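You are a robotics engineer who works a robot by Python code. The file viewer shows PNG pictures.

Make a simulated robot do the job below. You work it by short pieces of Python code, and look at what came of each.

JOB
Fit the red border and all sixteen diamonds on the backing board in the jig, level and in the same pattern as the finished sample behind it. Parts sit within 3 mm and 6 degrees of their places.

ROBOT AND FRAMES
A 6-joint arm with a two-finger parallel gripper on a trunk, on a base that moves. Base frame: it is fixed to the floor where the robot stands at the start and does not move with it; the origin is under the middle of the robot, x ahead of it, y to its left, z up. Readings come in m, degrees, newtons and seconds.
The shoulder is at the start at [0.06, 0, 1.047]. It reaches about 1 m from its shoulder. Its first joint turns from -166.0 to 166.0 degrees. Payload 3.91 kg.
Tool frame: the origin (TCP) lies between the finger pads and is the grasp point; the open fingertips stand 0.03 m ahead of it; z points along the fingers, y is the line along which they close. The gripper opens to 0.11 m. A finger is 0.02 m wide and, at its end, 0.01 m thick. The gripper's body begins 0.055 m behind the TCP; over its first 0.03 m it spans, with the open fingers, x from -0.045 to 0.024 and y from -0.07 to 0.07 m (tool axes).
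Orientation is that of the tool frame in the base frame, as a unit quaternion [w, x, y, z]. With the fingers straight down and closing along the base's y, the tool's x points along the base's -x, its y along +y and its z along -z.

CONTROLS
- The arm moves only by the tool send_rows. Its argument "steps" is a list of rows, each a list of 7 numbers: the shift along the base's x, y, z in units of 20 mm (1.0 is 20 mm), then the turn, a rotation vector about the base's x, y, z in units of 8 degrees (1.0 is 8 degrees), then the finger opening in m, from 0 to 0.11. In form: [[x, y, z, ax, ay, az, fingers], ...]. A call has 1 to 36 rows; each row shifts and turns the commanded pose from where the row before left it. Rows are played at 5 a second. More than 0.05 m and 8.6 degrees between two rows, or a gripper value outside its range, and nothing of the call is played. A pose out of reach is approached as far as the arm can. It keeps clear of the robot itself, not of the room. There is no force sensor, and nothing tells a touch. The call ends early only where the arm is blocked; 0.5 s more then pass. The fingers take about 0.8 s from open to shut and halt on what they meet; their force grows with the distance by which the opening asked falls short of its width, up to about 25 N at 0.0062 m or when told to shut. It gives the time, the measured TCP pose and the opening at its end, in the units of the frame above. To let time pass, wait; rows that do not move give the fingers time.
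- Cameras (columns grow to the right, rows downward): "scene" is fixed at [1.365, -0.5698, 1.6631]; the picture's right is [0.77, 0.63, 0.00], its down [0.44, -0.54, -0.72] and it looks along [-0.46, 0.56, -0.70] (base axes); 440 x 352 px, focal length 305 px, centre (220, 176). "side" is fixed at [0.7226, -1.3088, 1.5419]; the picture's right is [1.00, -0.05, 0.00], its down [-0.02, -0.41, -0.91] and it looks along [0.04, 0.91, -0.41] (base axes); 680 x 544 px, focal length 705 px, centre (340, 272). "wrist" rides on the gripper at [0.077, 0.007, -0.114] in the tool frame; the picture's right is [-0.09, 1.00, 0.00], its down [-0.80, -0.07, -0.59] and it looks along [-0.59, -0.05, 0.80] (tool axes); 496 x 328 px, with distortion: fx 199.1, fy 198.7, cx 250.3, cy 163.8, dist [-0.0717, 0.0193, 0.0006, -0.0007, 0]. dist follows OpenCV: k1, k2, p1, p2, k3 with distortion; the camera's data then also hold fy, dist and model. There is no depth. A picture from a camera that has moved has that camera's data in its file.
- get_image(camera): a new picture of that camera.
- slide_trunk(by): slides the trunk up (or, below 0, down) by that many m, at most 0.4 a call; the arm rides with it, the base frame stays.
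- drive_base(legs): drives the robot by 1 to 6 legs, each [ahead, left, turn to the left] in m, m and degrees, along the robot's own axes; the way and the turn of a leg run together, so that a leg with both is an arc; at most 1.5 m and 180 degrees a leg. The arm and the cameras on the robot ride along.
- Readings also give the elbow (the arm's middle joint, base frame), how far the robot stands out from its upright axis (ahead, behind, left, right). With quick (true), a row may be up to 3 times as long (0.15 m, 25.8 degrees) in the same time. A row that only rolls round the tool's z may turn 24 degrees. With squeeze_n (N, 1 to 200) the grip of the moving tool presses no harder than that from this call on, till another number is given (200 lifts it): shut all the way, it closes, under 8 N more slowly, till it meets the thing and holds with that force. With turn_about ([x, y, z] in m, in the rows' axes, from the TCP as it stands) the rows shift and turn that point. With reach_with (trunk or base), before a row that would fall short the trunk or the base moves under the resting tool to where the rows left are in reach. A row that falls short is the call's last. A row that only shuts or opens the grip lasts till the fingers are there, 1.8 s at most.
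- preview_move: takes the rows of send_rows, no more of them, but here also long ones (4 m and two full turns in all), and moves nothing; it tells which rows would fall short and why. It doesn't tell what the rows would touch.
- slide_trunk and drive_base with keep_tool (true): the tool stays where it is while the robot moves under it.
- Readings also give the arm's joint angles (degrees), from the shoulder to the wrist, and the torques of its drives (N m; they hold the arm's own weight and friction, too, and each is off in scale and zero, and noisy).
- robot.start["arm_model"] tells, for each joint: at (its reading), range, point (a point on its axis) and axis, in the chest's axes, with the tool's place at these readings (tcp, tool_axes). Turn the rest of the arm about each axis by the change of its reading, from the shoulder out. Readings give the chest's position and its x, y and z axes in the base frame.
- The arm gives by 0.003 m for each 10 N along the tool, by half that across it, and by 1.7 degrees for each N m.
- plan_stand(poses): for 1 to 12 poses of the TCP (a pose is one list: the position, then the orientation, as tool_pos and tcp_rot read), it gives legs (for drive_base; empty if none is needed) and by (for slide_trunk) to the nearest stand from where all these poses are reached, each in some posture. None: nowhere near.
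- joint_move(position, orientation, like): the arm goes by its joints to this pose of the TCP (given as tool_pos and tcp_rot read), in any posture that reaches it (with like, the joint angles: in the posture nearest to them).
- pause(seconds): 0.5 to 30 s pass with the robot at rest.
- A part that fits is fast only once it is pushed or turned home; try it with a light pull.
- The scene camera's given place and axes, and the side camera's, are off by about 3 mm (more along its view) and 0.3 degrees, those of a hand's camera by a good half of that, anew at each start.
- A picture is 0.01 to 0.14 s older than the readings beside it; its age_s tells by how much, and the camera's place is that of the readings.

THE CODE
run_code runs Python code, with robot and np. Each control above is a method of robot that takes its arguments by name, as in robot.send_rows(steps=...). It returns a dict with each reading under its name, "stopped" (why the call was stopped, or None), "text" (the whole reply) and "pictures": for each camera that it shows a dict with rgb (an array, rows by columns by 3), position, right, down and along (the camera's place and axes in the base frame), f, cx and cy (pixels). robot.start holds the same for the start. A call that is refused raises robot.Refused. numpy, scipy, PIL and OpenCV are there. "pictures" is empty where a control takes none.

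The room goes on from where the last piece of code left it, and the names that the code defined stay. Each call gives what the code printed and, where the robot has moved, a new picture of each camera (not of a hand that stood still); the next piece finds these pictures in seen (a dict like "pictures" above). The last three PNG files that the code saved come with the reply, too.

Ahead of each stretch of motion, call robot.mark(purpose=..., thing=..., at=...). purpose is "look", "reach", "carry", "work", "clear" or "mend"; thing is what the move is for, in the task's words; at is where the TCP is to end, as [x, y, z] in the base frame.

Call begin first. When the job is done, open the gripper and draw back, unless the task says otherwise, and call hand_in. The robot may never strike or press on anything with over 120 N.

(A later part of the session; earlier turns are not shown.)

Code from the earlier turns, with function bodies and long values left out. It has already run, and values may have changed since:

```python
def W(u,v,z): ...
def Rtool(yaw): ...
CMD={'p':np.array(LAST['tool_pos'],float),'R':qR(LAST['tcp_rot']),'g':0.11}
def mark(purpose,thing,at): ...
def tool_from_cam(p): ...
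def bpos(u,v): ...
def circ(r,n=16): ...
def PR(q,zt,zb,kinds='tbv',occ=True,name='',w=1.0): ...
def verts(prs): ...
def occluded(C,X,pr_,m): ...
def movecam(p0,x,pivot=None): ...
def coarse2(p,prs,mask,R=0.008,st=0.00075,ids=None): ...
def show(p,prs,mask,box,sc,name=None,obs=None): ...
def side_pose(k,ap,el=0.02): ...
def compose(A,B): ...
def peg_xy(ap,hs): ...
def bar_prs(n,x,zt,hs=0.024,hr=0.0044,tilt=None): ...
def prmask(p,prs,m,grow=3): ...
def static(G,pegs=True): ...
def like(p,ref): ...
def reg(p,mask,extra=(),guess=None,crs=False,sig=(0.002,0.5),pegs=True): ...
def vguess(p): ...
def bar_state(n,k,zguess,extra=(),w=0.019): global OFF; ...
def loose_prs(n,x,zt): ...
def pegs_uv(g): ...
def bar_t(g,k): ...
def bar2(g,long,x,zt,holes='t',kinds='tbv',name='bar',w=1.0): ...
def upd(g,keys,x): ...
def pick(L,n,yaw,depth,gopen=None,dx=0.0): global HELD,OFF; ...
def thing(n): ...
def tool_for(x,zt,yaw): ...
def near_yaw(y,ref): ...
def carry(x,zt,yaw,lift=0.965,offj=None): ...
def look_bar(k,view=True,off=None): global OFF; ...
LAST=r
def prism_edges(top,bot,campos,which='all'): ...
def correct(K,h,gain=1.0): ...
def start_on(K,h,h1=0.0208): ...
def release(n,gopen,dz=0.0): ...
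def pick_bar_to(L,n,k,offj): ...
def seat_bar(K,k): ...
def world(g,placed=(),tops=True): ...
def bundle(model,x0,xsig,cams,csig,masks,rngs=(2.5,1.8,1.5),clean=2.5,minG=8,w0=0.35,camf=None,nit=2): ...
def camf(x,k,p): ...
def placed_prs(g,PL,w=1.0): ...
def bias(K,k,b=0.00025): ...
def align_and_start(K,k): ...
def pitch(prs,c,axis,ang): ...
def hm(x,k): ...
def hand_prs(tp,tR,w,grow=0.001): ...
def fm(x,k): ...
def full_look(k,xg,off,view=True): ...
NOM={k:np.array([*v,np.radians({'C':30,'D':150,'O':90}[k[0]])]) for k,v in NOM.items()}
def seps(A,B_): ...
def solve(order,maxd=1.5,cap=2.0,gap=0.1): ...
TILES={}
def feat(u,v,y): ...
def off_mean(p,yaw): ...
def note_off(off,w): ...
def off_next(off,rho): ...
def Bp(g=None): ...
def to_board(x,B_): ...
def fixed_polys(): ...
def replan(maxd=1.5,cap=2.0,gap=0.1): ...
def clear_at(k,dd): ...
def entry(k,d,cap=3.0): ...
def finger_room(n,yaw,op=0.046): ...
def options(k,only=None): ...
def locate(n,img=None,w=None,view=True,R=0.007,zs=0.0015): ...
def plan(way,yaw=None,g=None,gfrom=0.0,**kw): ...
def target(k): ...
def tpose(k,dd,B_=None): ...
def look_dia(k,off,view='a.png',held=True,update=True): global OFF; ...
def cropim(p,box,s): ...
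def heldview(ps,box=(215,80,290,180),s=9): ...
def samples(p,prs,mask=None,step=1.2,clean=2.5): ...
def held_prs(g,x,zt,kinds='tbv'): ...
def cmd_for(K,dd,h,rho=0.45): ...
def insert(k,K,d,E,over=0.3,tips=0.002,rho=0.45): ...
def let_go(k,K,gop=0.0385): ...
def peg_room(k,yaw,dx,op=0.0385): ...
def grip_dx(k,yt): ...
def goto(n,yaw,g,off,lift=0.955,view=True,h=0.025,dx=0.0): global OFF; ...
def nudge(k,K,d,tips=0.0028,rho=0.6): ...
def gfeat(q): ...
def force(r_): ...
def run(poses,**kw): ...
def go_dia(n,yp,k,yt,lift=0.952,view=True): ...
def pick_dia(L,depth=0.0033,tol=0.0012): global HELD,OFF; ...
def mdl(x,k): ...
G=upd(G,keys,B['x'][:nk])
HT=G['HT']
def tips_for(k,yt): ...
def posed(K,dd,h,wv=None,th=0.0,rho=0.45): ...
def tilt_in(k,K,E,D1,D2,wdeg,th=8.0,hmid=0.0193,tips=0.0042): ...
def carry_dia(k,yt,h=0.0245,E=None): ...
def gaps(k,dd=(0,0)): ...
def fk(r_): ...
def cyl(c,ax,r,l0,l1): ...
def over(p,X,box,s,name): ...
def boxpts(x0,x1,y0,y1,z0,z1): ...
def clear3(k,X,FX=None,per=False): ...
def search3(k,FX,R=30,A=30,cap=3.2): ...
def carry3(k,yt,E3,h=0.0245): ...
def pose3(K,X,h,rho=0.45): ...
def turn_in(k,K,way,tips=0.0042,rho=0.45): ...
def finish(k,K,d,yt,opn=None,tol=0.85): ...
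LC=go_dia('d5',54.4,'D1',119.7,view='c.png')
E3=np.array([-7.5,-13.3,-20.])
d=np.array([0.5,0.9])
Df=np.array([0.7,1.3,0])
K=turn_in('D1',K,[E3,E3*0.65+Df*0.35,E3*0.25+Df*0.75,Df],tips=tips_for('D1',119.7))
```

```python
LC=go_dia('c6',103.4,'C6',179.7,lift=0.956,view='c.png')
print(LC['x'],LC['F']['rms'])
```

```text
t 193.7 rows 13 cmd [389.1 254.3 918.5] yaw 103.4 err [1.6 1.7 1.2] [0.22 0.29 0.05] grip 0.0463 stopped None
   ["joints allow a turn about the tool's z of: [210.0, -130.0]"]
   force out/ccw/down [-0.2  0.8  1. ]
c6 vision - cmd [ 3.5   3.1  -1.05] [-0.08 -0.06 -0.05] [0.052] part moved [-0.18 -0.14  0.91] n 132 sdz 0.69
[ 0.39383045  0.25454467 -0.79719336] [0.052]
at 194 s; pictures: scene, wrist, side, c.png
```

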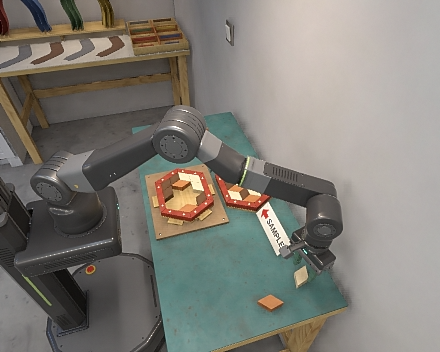

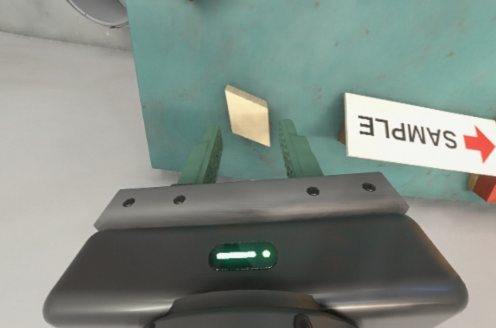

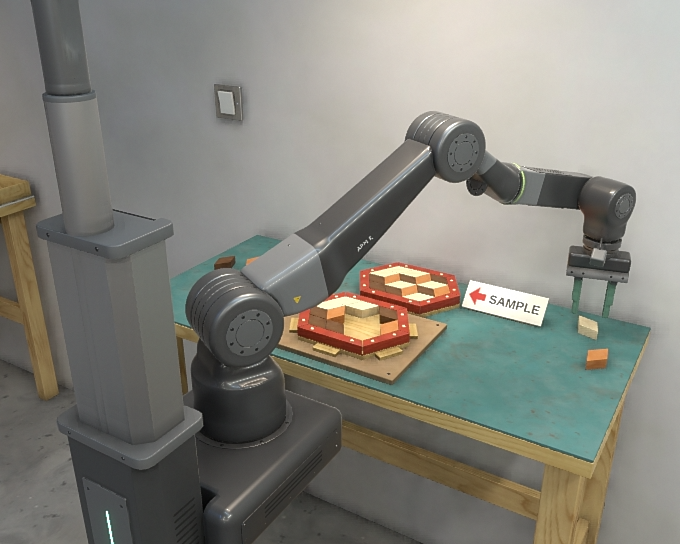

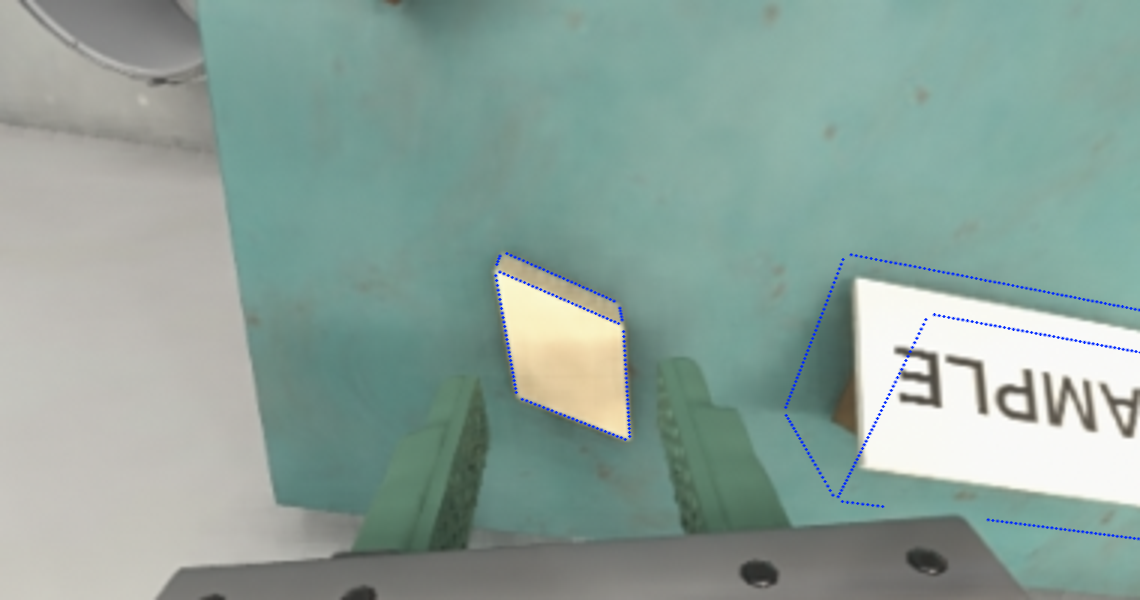

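```python
def carry3(k,yt,E3,h=0.0245,lift=0.958):
    t=tpose(k,E3[:2]); t=np.array(t,float); t[2]+=np.radians(E3[2]); yt=np.radians(yt+E3[2]); yaw=yt+(t[2]-HELD['ang']-yt+np.pi/2)%np.pi-np.pi/2
    carry(t,G['zb']+h+HT,yaw,lift=lift,offj=off_mean(W(t[0],t[1],0.9),yaw))
    K=look_dia(k,off_mean(CMD['p'],yaw)); note_off(K['off'],0.6); print('room now',clear3(k,[*K['d'],np.degrees(K['a'])]).round(2)); return K
def entry3(k,ang,guess,R=6,cap=3.6):
    g=np.arange(-R,R+.01,0.1); X=np.stack(np.meshgrid(g+guess[0],g+guess[1],[ang]),-1).reshape(-1,3); c_=clear3(k,X); i=np.argmax(np.minimum(c_,cap)-0.03*np.linalg.norm(X[:,:2]-guess,axis=1)); print('entry',X[i].round(2),'room %.2f'%c_[i]); return X[i]
def pathroom(k,way):
    for a_,b_ in zip(way[:-1],way[1:]):
        for s in (0,0.5): X=np.array(a_)*(1-s)+np.array(b_)*s; print(X.round(1),{q:round(float(v[0]),2) for q,v in clear3(k,X,per=True).items() if v[0]<5})
    print(np.round(way[-1],1),{q:round(float(v[0]),2) for q,v in clear3(k,way[-1],per=True).items() if v[0]<5})
pick_dia(LC,depth=0.003); E3=entry3('C6',-20,[-7.3,13]); K=carry3('C6',179.7,E3,lift=0.966); d,E,c_=target('C6'); E3=entry3('C6',-20,[-7.3,13])
Df=np.array([0.7,-1.3,0]); pathroom('C6',[E3,E3*0.65+Df*0.35,E3*0.25+Df*0.75,Df])
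```

```text
t 194.8 rows 4 cmd [389.7 252.7 894.5] yaw 104.4 err [3.1 1.8 1.6] [ 0.03  0.16 -0.36] grip 0.0463 stopped None
   ["joints allow a turn about the tool's z of: [210.0, -130.0]"]
   force out/ccw/down [0.  0.9 0.8]
c6 vision - cmd [ 4.08  2.85 -0.82] [-0.13 -0.01 -0.03] [0.06] part moved [-0.17 -0.01  0.22] n 144 sdz 0.52
t 195.7 rows 1 cmd [389.7 252.7 894.5] yaw 104.4 err [3.3 2.3 1.3] [-0.01  0.41 -0.36] grip 0.0334 stopped None
   ["joints allow a turn about the tool's z of: [210.0, -130.0]"]
   force out/ccw/down [-0.3  0.3  0.3]
c6 vision - cmd [ 3.66  2.81 -1.27] [-0.08 -0.04 -0.04] [0.083] part moved [-0.29 -0.18  0.13] n 89 sdz 0.67
held top centre in tool [ 1.12  0.1  25.99] angle 30.12 depth 4.0
entry [ -7.3  12.5 -20. ] room 3.58
t 199.8 rows 15 cmd [ 37.2 -37.6 937. ] yaw 159.5 err [1.3 1.7 0.7] [-0.36  0.05 -0.32] grip 0.0334 stopped None
   ["joints allow a turn about the tool's z of: [240.0, -100.0]"]
   force out/ccw/down [ 0.1 -0.1  1.1]
vision - cmd [ 6.27 -0.23 -0.09] [-0.46  0.   -0.24] [0.094] board [-0.03  0.15 -0.05] moved {}
  held - predicted [-0.22 -0.03  0.1  -0.09] [0.114] | from nominal [-5.75 12.87] -20.09 deg height 23.6 tips 19.7 room -0.41 [-0.55, -13.31, 1.33, -3.5, -0.64, -0.03, -0.05]
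room now [1.91]
C6 target [ 0.   -1.12] entry [-0.4   0.18] room 1.28 later {'C4': 2.0, 'D3': 1.5, 'O1': 0.9, 'O4': 1.2, 'D2': 1.3, 'C5': 1.1}
entry [ -7.5  12.7 -20. ] room 3.48
[ -7.5  12.7 -20. ] {'SE': 4.96, 'D6': 3.48, 'O3': 3.48}
[ -6.1  10.2 -16.5] {'SE': 3.87, 'D6': 2.84, 'O3': 2.82}
[ -4.6   7.8 -13. ] {'SE': 2.87, 'D6': 2.32, 'O3': 2.28}
[-3.  5. -9.] {'S': 4.9, 'SE': 1.84, 'D6': 1.88, 'O3': 1.82}
[-1.4  2.2 -5. ] {'S': 2.63, 'SE': 0.9, 'D6': 1.6, 'O3': 1.67}
[-0.3  0.4 -2.5] {'S': 1.26, 'SE': 0.37, 'D6': 1.51, 'O3': 2.05}
[ 0.7 -1.3  0. ] {'S': -0.08, 'SE': -0.15, 'D6': 2.68, 'O3': 2.49}
at 200 s; pictures: scene, wrist, side, b.png, a.png
```

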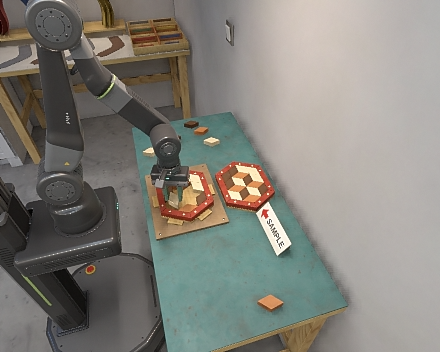

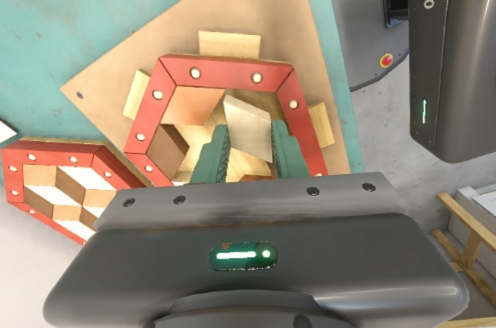

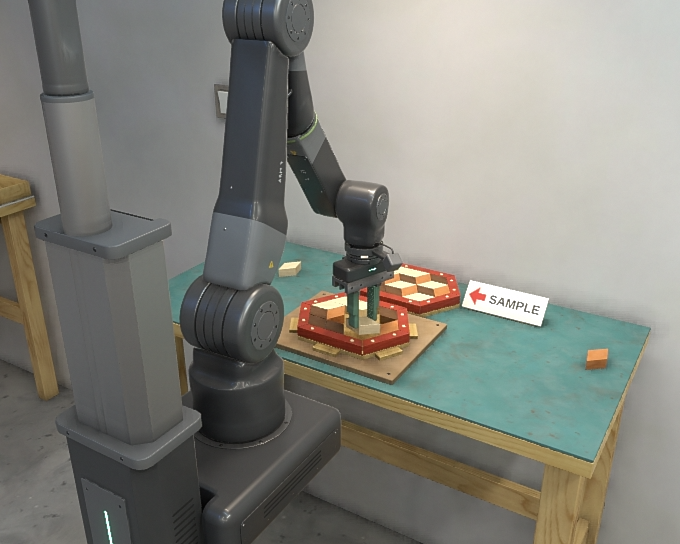

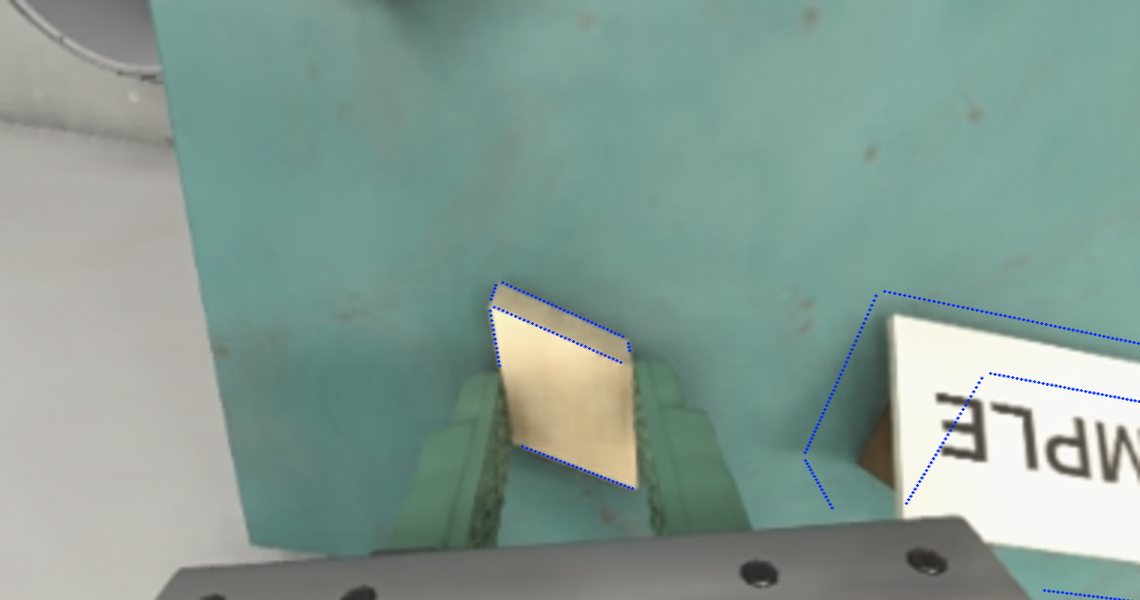

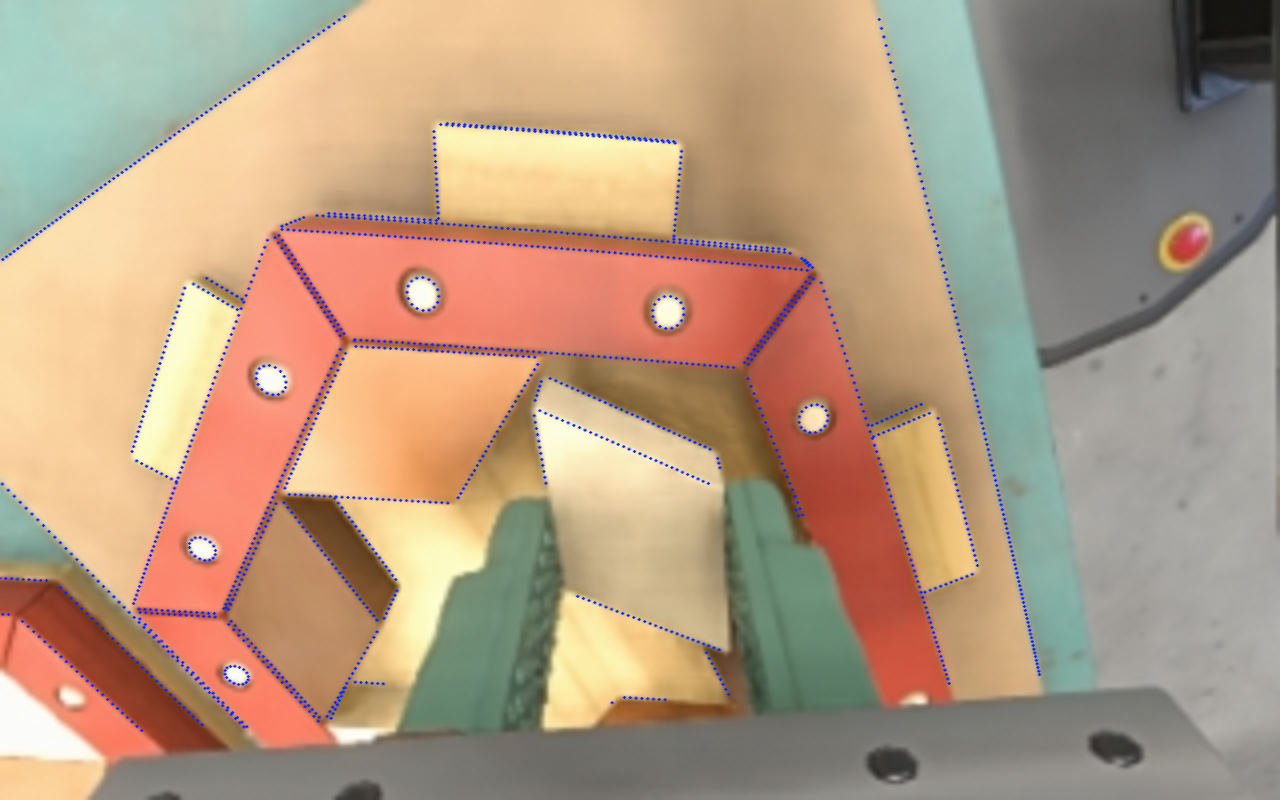

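```python
d=np.array([0.4,-1.0]); Df=np.array([0.7,-1.5,0])
K=turn_in('C6',K,[E3,E3*0.65+Df*0.35,E3*0.25+Df*0.75,Df],tips=tips_for('C6',179.7)); K2=finish('C6',K,d,179.7,opn=120)
```

```text
t 201.5 rows 6 cmd [ 44.4 -52.  921.4] yaw 179.5 err [ 2.3  3.  -0. ] [-0.22  0.07 -0.2 ] grip 0.0334 stopped None
   ["joints allow a turn about the tool's z of: [260.0, -80.0]"]
   force out/ccw/down [-0.3  1.1  0.4]
vision - cmd [ 6.02  0.45 -0.69] [-0.49  0.01 -0.11] [0.085] board [-0.08  0.2  -0.04] moved {}
  held - predicted [-0.06 -0.03 -0.13  0.02] [0.11] | from nominal [ 1.59 -0.53] -0.07 deg height 7.6 tips 3.5 room -0.58 [-0.87, -13.21, 1.44, -3.41, -0.55, 0.12, -0.04]
t 202.2 rows 1 cmd [ 44.4 -52.  921.4] yaw 179.5 err [2.2 3.2 0.3] [-0.33  0.1  -0.34] grip 0.0382 stopped None
   ["joints allow a turn about the tool's z of: [260.0, -80.0]"]
   force out/ccw/down [-0.1 -0.7  0.7]
vision - cmd [ 5.85  0.64 -0.52] [-0.49 -0.03 -0.17] [0.103] board [-0.06  0.09 -0.04] moved {'C6': [-1.6, 0.2, 0.1]}
C6 lies at [-0.02 -0.33  0.06]
at 202 s; pictures: scene, wrist, side, a.png, b.png
```

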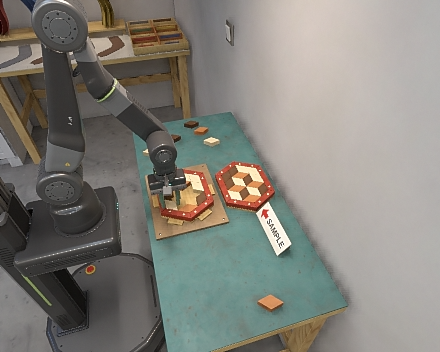

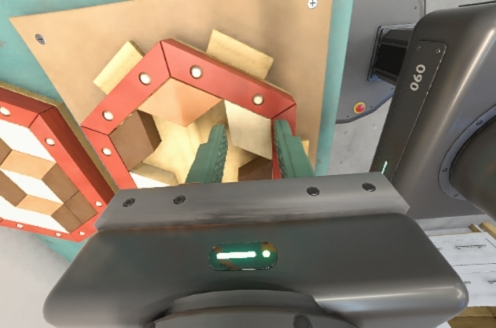

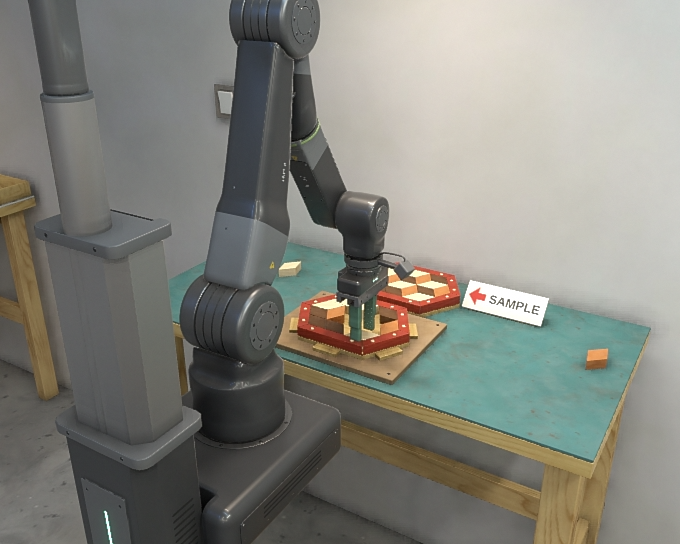

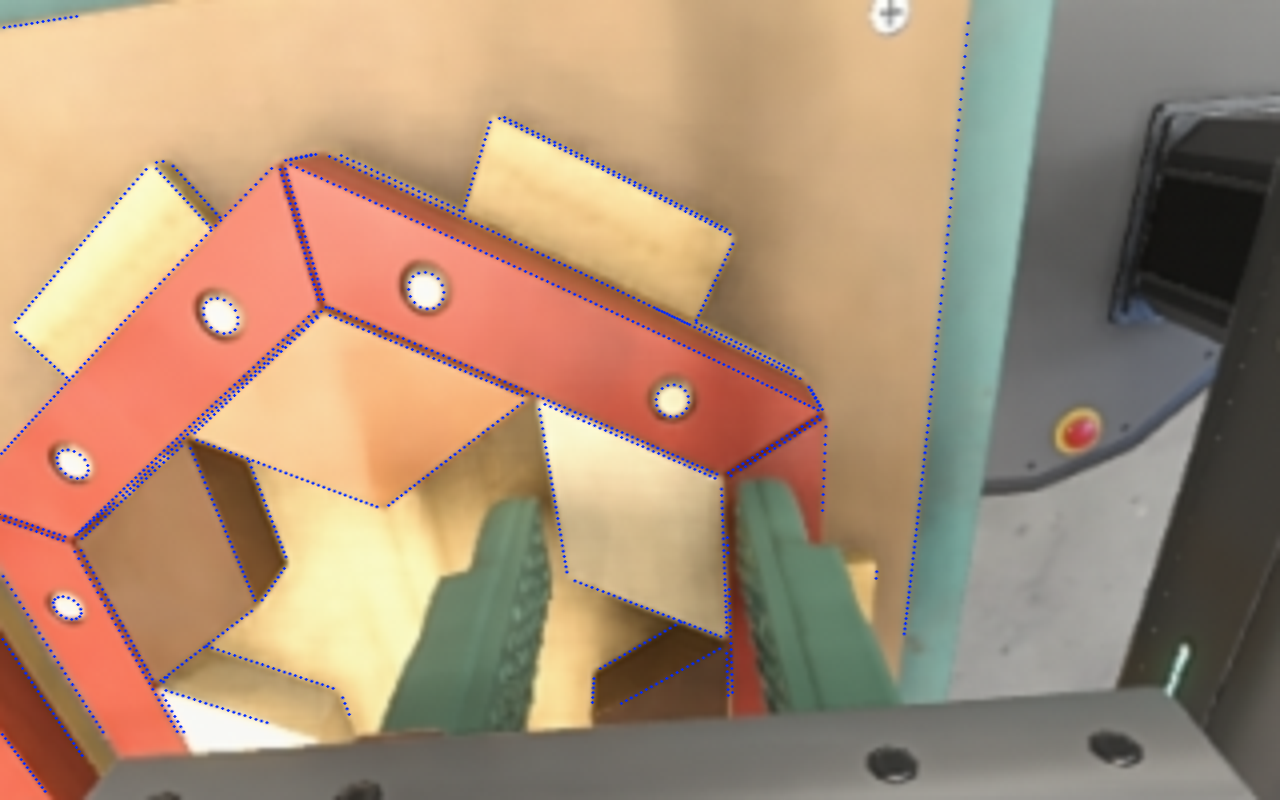

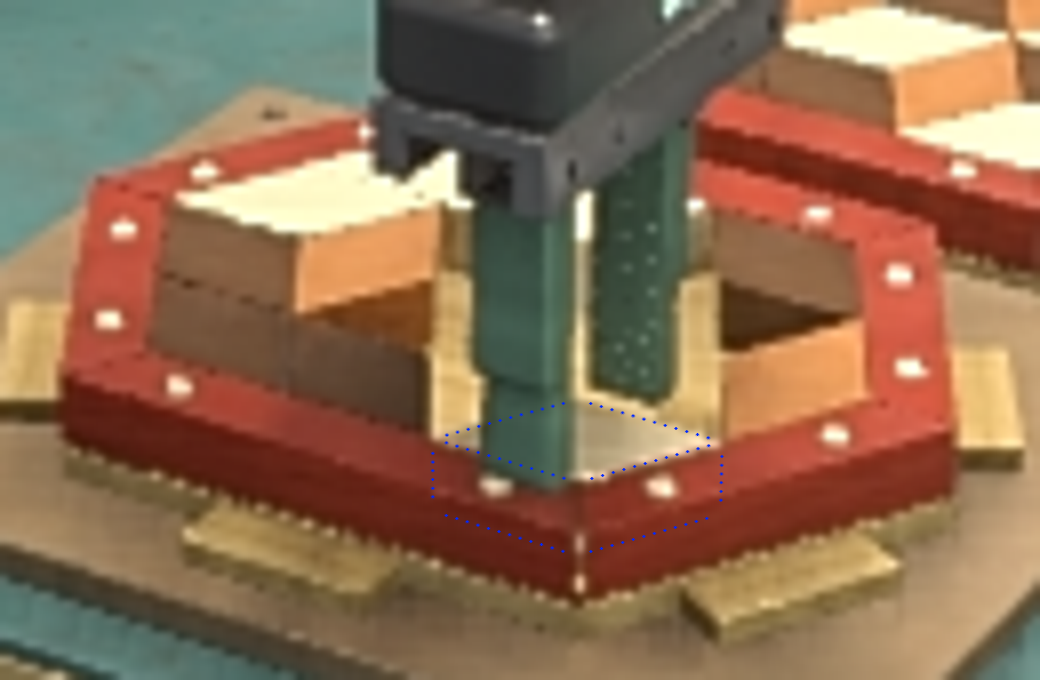

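```python
print(options('C4')[:4])
LC=go_dia('c4',122.1,'C4',59.7,view='c.png')
print(LC['x'],LC['F']['rms'])
```

```text
[(146, 'c4', np.float64(122.1), np.float64(59.6), np.float64(83.2)), (150, 'c2', np.float64(105.6), np.float64(59.6), np.float64(39.8)), (206, 'c4', np.float64(62.1), np.float64(-0.4), np.float64(58.6)), (222, 'c2', np.float64(45.6), np.float64(-0.4), np.float64(52.8))]
t 205.2 rows 11 cmd [-290.2  -73.9  918.6] yaw 122.1 err [-1.   1.1  1.8] [ 0.16 -0.16 -0.07] grip 0.0461 stopped None
   ["joints allow a turn about the tool's z of: [150.0, -190.0]"]
   force out/ccw/down [-0.2 -0.4 -1. ]
c4 vision - cmd [ 2.43 -1.63 -0.1 ] [-0.03 -0.01 -0.03] [0.114] part moved [ 0.68 -0.7  -0.88] n 630 sdz 0.47
[-0.28435647 -0.07683234  1.5918667 ] [0.114]
at 205 s; pictures: scene, wrist, side, c.png
```

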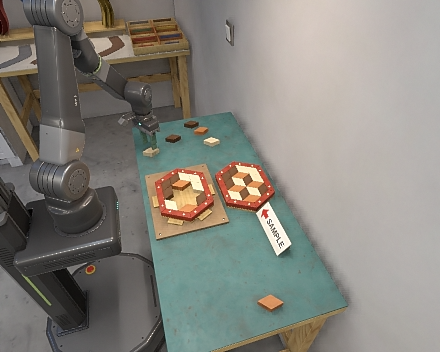

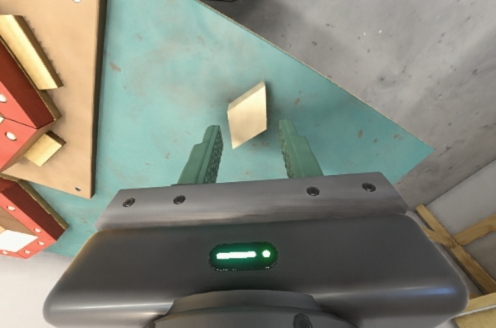

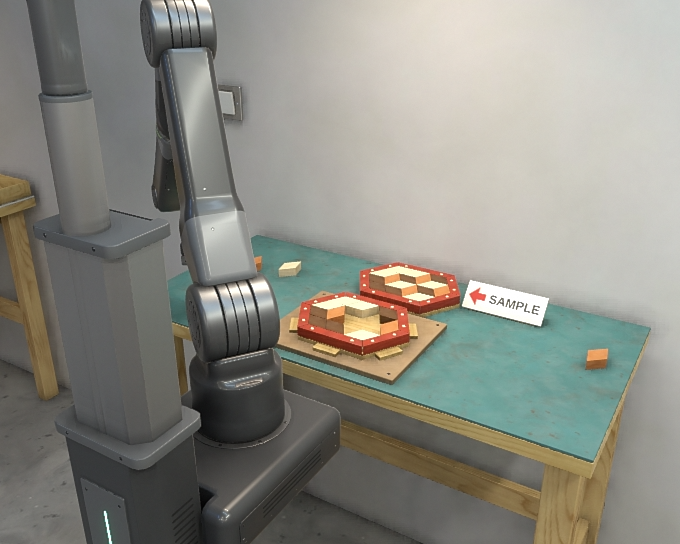

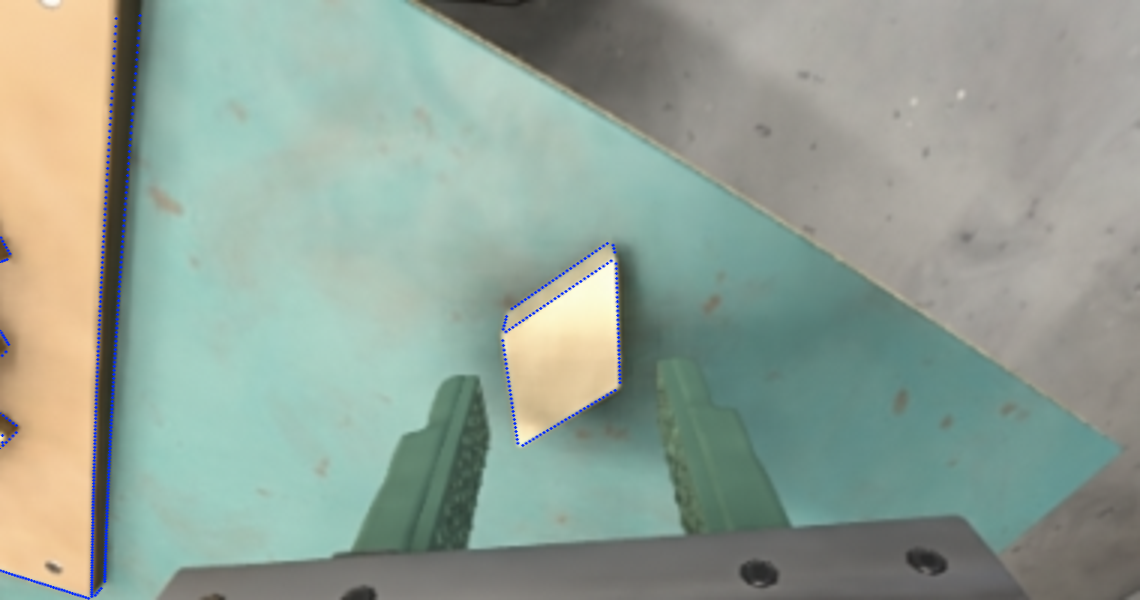

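```python
pick_dia(LC,depth=0.003); E3=entry3('C4',0,[-4.5,-2.5],cap=3.4); K=carry3('C4',59.7,E3); d,E,c_=target('C4'); E3=entry3('C4',0,[-4.5,-2.5],cap=3.4); print(gaps('C4',d))
```

```text
t 206.4 rows 4 cmd [-288.2  -74.9  893.9] yaw 121.2 err [2.7 2.5 0.2] [ 0.    0.   -0.18] grip 0.0461 stopped None
   ["joints allow a turn about the tool's z of: [150.0, -190.0]"]
   force out/ccw/down [ 0.2  1.  -0.5]
c4 vision - cmd [ 5.43 -0.88 -0.99] [-0.08 -0.08  0.  ] [0.153] part moved [-0.14 -0.88  0.18] n 555 sdz 0.38
depth was 0.004257880562704153
t 207.4 rows 2 cmd [-288.2  -74.9  894.8] yaw 121.2 err [1.  3.3 0.5] [-0.08 -0.08 -0.18] grip 0.0333 stopped None
   ["joints allow a turn about the tool's z of: [150.0, -190.0]"]
   force out/ccw/down [-0.  -0.3  0.5]
c4 vision - cmd [ 4.44  0.09 -1.12] [-0.1  -0.2   0.03] [0.137] part moved [1.25 0.57 0.41] n 501 sdz 0.43
held top centre in tool [ 1.55  0.25 26.49] angle -29.65 depth 3.5
entry [-5.2 -2.8  0. ] room 3.47
t 211.0 rows 12 cmd [ 40.6  16.9 937.8] yaw 59.3 err [-0.7  3.2  0.4] [-0.16  0.2  -0.33] grip 0.0333 stopped None
   ["joints allow a turn about the tool's z of: [140.0, -200.0]"]
   force out/ccw/down [ 0.2 -0.5 -0. ]
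vision - cmd [ 2.6   0.62 -0.08] [-0.15  0.21 -0.18] [0.1] board [ 0.04 -0.07  0.04] moved {'D6': [0.5, 0.1, 0.2]}
  held - predicted [ 0.37  0.1  -0.09  0.08] [0.071] | from nominal [-7.91 -1.46] -0.31 deg height 24.2 tips 20.6 room 2.10 [-0.37, -15.99, 1.39, -4.55, -0.54, -0.02, -0.1]
room now [2.28]
C4 target [0.45 0.24] entry [-4.45 -2.36] room 3.00 later {'D3': 1.0, 'O1': 0.9, 'O4': 1.0, 'D2': 1.1, 'C5': 0.9}
entry [-5.1 -2.8  0. ] room 3.41
{'NE': (30, 0.94), 'O3': (330, 0.1), 'D1': (90, 0.4)}
at 211 s; pictures: scene, wrist, side, b.png, a.png
```

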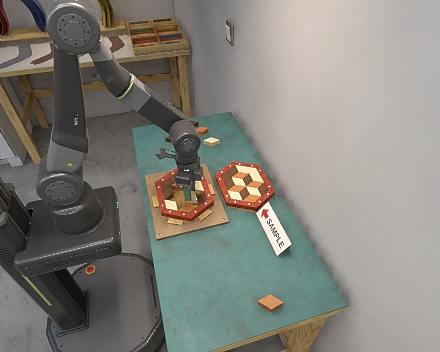

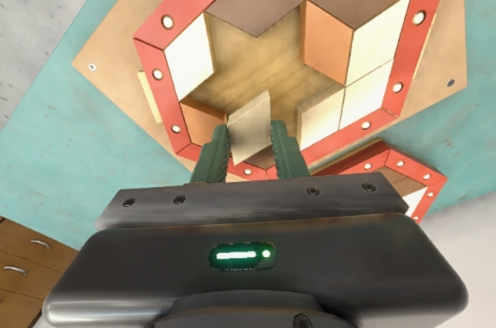

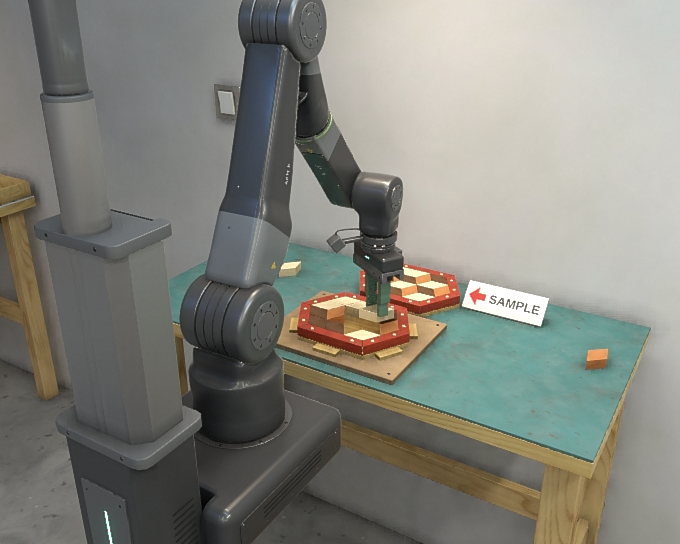

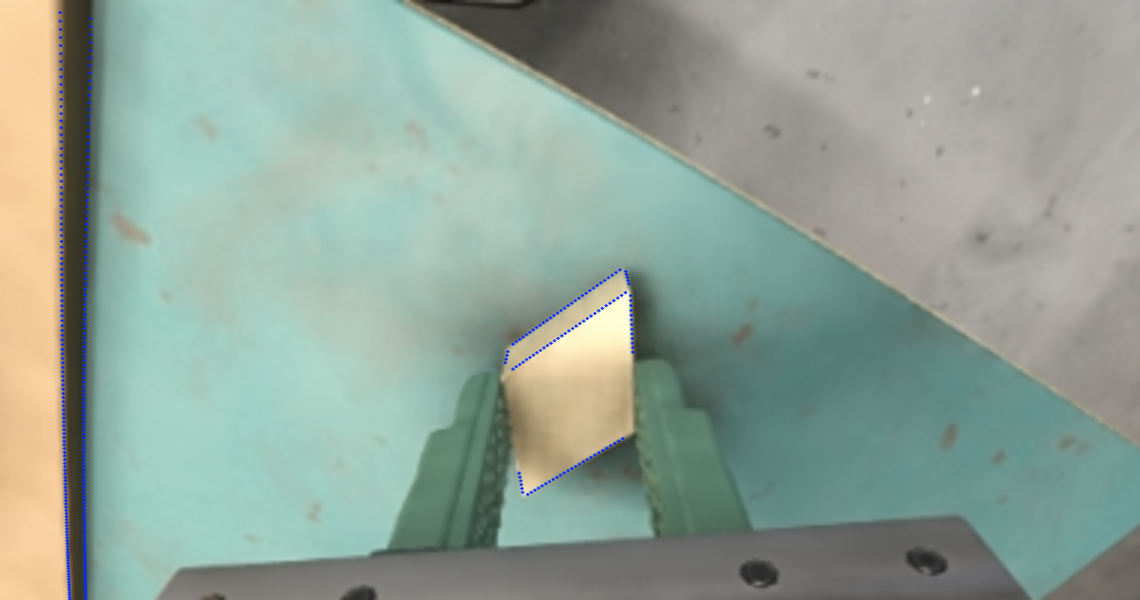

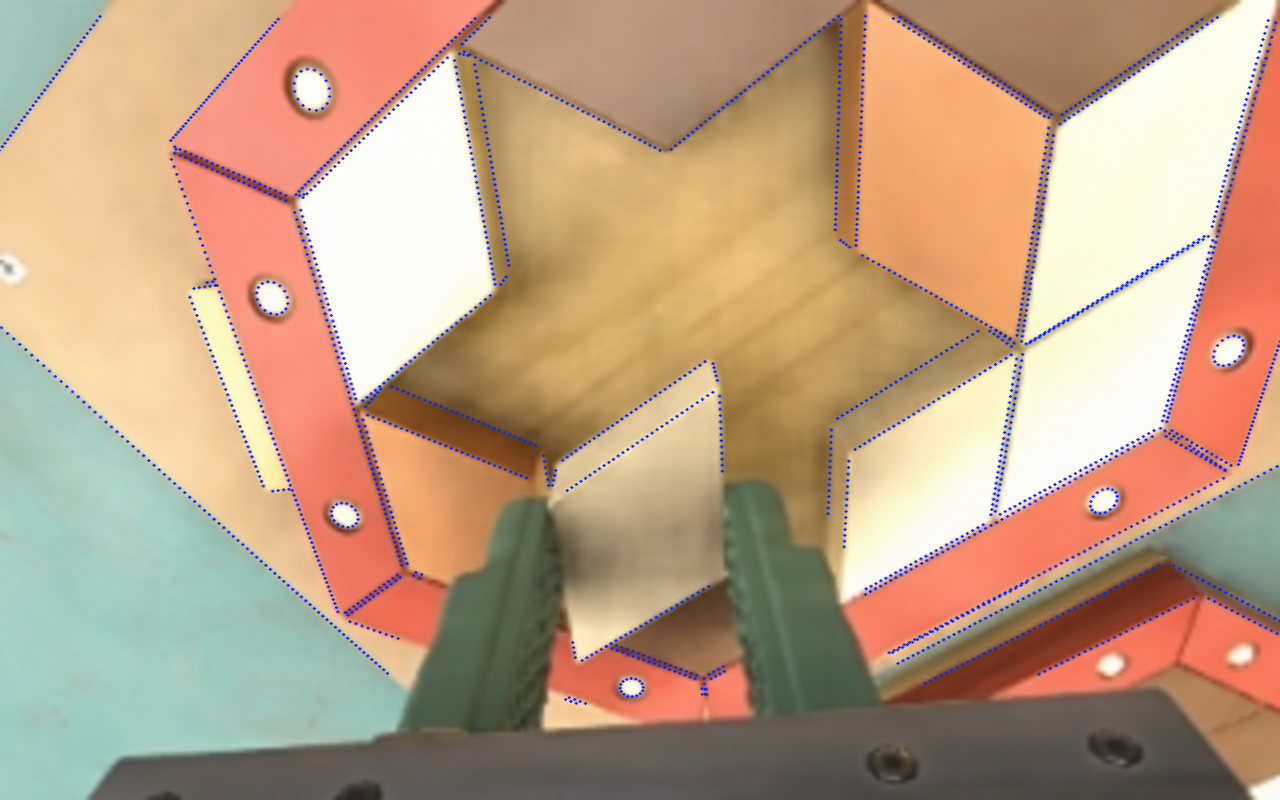

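```python
d=np.array([1.1,0.65]); K=insert('C4',K,d,E3[:2],over=0.4,tips=0.0042); K2=finish('C4',K,d,59.7,opn=210)
```

```text
t 212.2 rows 5 cmd [ 48.4  19.9 921.2] yaw 59.6 err [-1.2  2.  -0.7] [-0.14  0.09 -0.06] grip 0.0333 stopped None
   ["joints allow a turn about the tool's z of: [140.0, -200.0]"]
   force out/ccw/down [ 1.8 -3.4  3.3]
vision - cmd [ 3.23 -0.8  -1.4 ] [-0.17  0.23 -0.04] [0.083] board [ 0.07 -0.08 -0.01] moved {'D6': [-0.0, 0.4, -0.1]}
  held - predicted [ 0.28  0.14 -0.12  0.07] [0.074] | from nominal [0.35 0.22] 0.14 deg height 6.2 tips 2.7 room 0.17 [0.69, -15.58, 1.47, -4.65, -1.08, -0.39, -0.02]
t 213.0 rows 1 cmd [ 48.4  19.9 921.2] yaw 59.6 err [ 0.3  2.1 -0.5] [ 0.14 -0.09 -0.06] grip 0.0382 stopped None
   ["joints allow a turn about the tool's z of: [140.0, -200.0]"]
   force out/ccw/down [0.3 0.2 1.5]
vision - cmd [ 4.26 -0.54 -1.46] [ 0.19  0.12 -0.08] [0.077] board [ 0.1  -0.01  0.03] moved {'C4': [-0.9, -0.2, 0.5]}
C4 lies at [-0.57 -0.02  0.68]
at 213 s; pictures: scene, wrist, side, a.png, b.png
```

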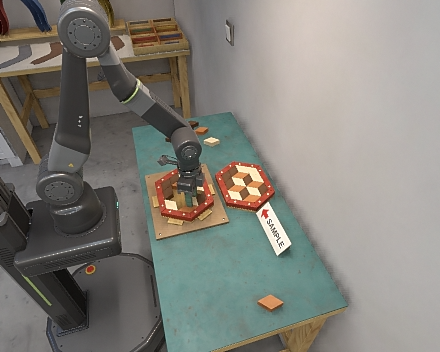

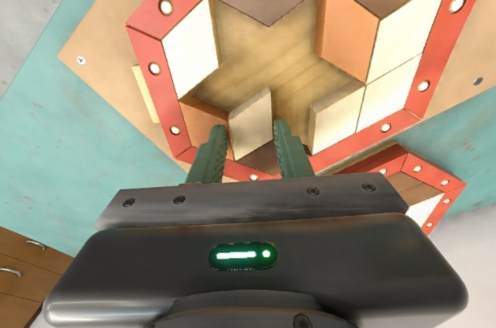

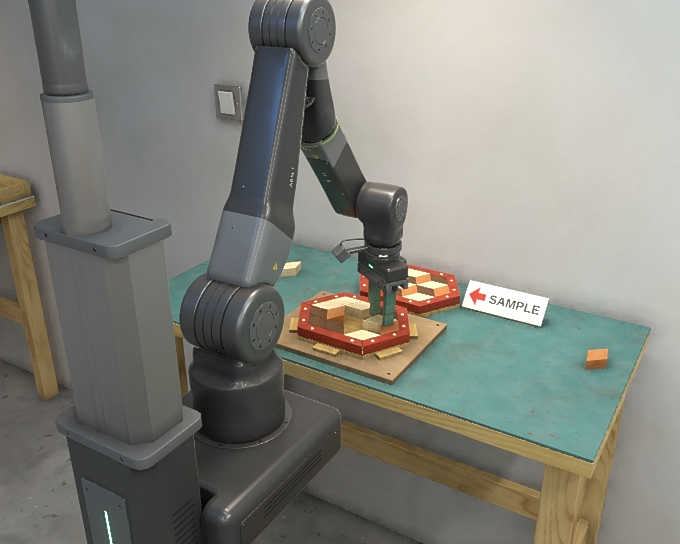

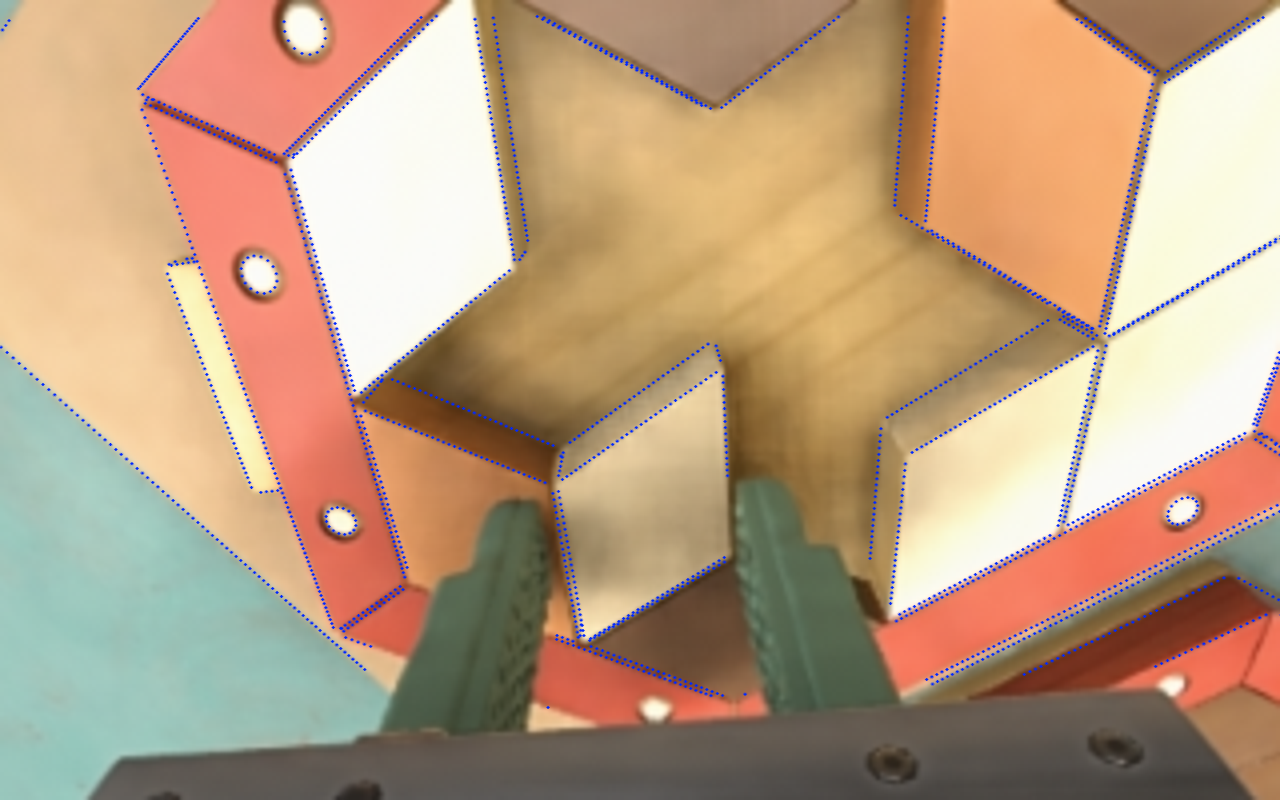

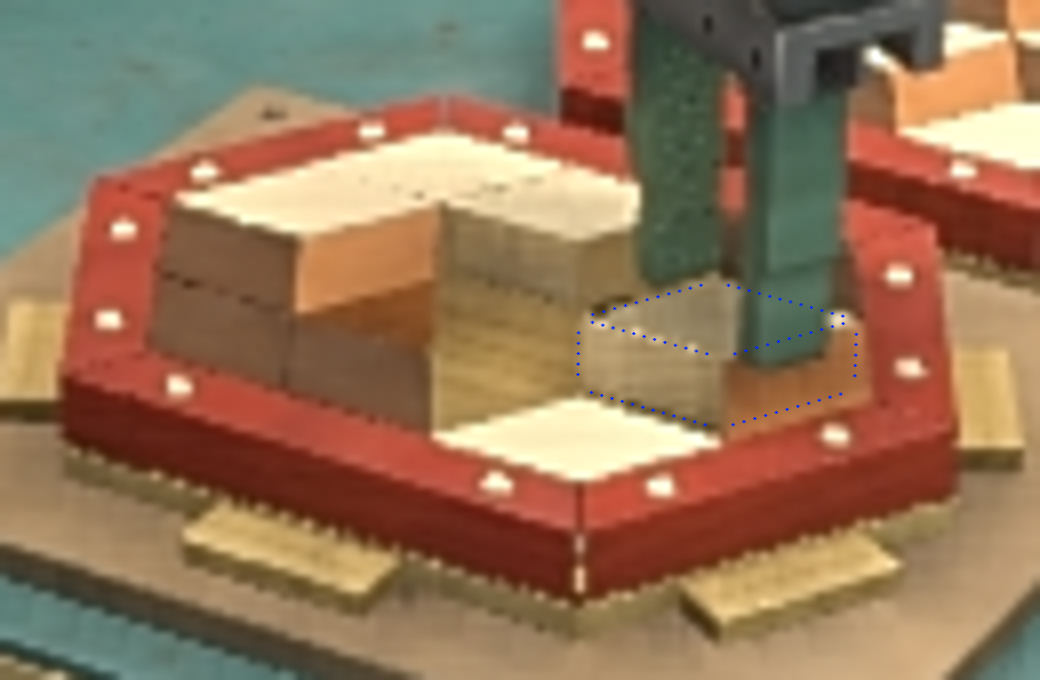

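```python
def slot_path(k,wdeg,ts,angs,cap=3.6,lat=9):
    """for each retreat t along wdeg (direction of the open side): lateral offset and angle with the most room"""
    w=np.array([np.cos(np.radians(wdeg)),np.sin(np.radians(wdeg))]); n=np.array([-w[1],w[0]]); out=[]
    for t in ts:
        L_,A_=np.meshgrid(np.arange(-lat,lat+.01,0.1),angs); X=np.c_[t*w+L_.reshape(-1,1)*n,A_.ravel()]; c_=clear3(k,X); i=np.argmax(np.minimum(c_,cap)-0.003*np.abs(X[:,2])); out.append(X[i]); print(t,X[i].round(1),'%.2f'%c_[i],{q:round(float(v[0]),1) for q,v in clear3(k,X[i],per=True).items() if v[0]<5})
    return out
print({k:((v-NOM[k])*[1000,1000,57.3]).round(2) for k,v in TILES.items()})
_=slot_path('D3',180,[30,28,26,24,22,20,18,16,14,10,5,2],np.arange(0,46,1.0))
```

```text
{'C1': array([-0.65,  0.23, -0.54]), 'C3': array([ 0.36,  0.76, -0.12]), 'D5': array([-0.68,  0.06,  0.34]), 'D4': array([-0.51,  0.34, -0.05]), 'D6': array([-0.1 ,  0.25,  0.08]), 'O2': array([ 0.02, -0.69, -0.19]), 'O3': array([-0.  ,  0.24,  0.41]), 'C2': array([-0.12,  0.14, -0.04]), 'D1': array([-0.14,  0.01, -0.28]), 'C6': array([-0.23, -0.26, -0.04]), 'C4': array([-0.57, -0.02,  0.68])}
30 [-30.   -5.7  29. ] 3.49 {'D6': 3.6, 'C6': 3.5, 'C4': 3.5}
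28 [-28.   -5.6  34. ] 3.39 {'D6': 3.5, 'C6': 3.4, 'C4': 3.4}
26 [-26.   -5.1  39. ] 3.14 {'D6': 3.3, 'C6': 3.1, 'C4': 3.1}
24 [-24.   -4.2  45. ] 2.67 {'D6': 2.7, 'C6': 2.7, 'C4': 2.7}
22 [-22.   -3.4  45. ] 1.86 {'D6': 4.0, 'C6': 1.9, 'C4': 1.9}
20 [-20.   -2.7  43. ] 1.06 {'O3': 4.1, 'C6': 1.1, 'C4': 1.1}
18 [-18.   -0.3   1. ] 0.80 {'C6': 0.9, 'C4': 0.8}
16 [-16.   -0.3   1. ] 0.82 {'C6': 0.8, 'C4': 0.8}
14 [-14.   -0.3   1. ] 0.80 {'C6': 0.8, 'C4': 0.8}
10 [-10.   -0.2   1. ] 0.79 {'C6': 0.8, 'C4': 0.8}
5 [-5.  -0.1  1. ] 0.75 {'O3': 5.0, 'C6': 0.8, 'C4': 0.8}
2 [-2.  -0.1  1. ] 0.79 {'SE': 3.2, 'O3': 2.4, 'C6': 0.8, 'C4': 0.8}
at 213 s; pictures: none, as the robot has not moved
```

```python
def slot_way(k,wdeg,ta,lat=9,verbose=True):
    w=np.array([np.cos(np.radians(wdeg)),np.sin(np.radians(wdeg))]); n=np.array([-w[1],w[0]]); out=[]
    for t,a_ in ta:
        L_=np.arange(-lat,lat+.01,0.05); X=np.c_[t*w+L_[:,None]*n,0*L_+a_]; out.append(X[np.argmax(clear3(k,X))])
    if verbose: pathroom(k,out)
    return out
TA=[(30,28),(28,20),(25.5,12),(22,4),(13,0),(4,0)]
way=slot_way('D3',180,TA)
print(options('D3'))
LC=go_dia('d1',51.8,'D3',119.7,view='c.png')
print(LC['x'],LC['F']['rms'])
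```

```text
[-30.   -5.6  28. ] {'D6': 3.9, 'C6': 3.38, 'C4': 3.41}
[-29.   -4.9  24. ] {'C6': 2.78, 'C4': 2.79}
[-28.   -4.1  20. ] {'C6': 2.25, 'C4': 2.25}
[-26.8  -3.3  16. ] {'C6': 1.78, 'C4': 1.77}
[-25.5  -2.5  12. ] {'C6': 1.42, 'C4': 1.37}
[-23.8  -1.7   8. ] {'C6': 1.06, 'C4': 1.1}
[-22.  -1.   4.] {'C6': 0.88, 'C4': 0.92}
[-17.5  -0.6   2. ] {'C6': 0.66, 'C4': 0.96}
[-13.   -0.3   0. ] {'C6': 0.73, 'C4': 0.72}
[-8.5 -0.3  0. ] {'C6': 0.73, 'C4': 0.72}
[-4.  -0.3  0. ] {'SE': 4.78, 'O3': 4.44, 'C6': 0.73, 'C4': 0.72}
[(146, 'd1', np.float64(51.8), np.float64(119.6), np.float64(34.1)), (146, 'd2', np.float64(56.8), np.float64(119.6), np.float64(63.4)), (158, 'd1', np.float64(111.8), np.float64(179.6), np.float64(18.8)), (158, 'd2', np.float64(116.8), np.float64(179.6), np.float64(77.0)), (200, 'd1', np.float64(111.8), np.float64(-0.4), np.float64(18.8)), (205, 'd2', np.float64(116.8), np.float64(-0.4), np.float64(77.0))]
t 217.1 rows 15 cmd [-437.2  129.7  919. ] yaw 51.8 err [2.5 1.  1.7] [0.08 0.24 0.02] grip 0.0464 stopped None
   ["joints allow a turn about the tool's z of: [80.0, -250.0]"]
   force out/ccw/down [-0.3 -0.  -0. ]
d1 vision - cmd [ 5.88 -1.63  1.33] [-0.02  0.46  0.12] [0.088] part moved [ 0.16 -0.1   0.1 ] n 474 sdz 0.56
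[-0.43134543  0.12767338  1.42869849] [0.088]
at 217 s; pictures: scene, wrist, side, c.png
```

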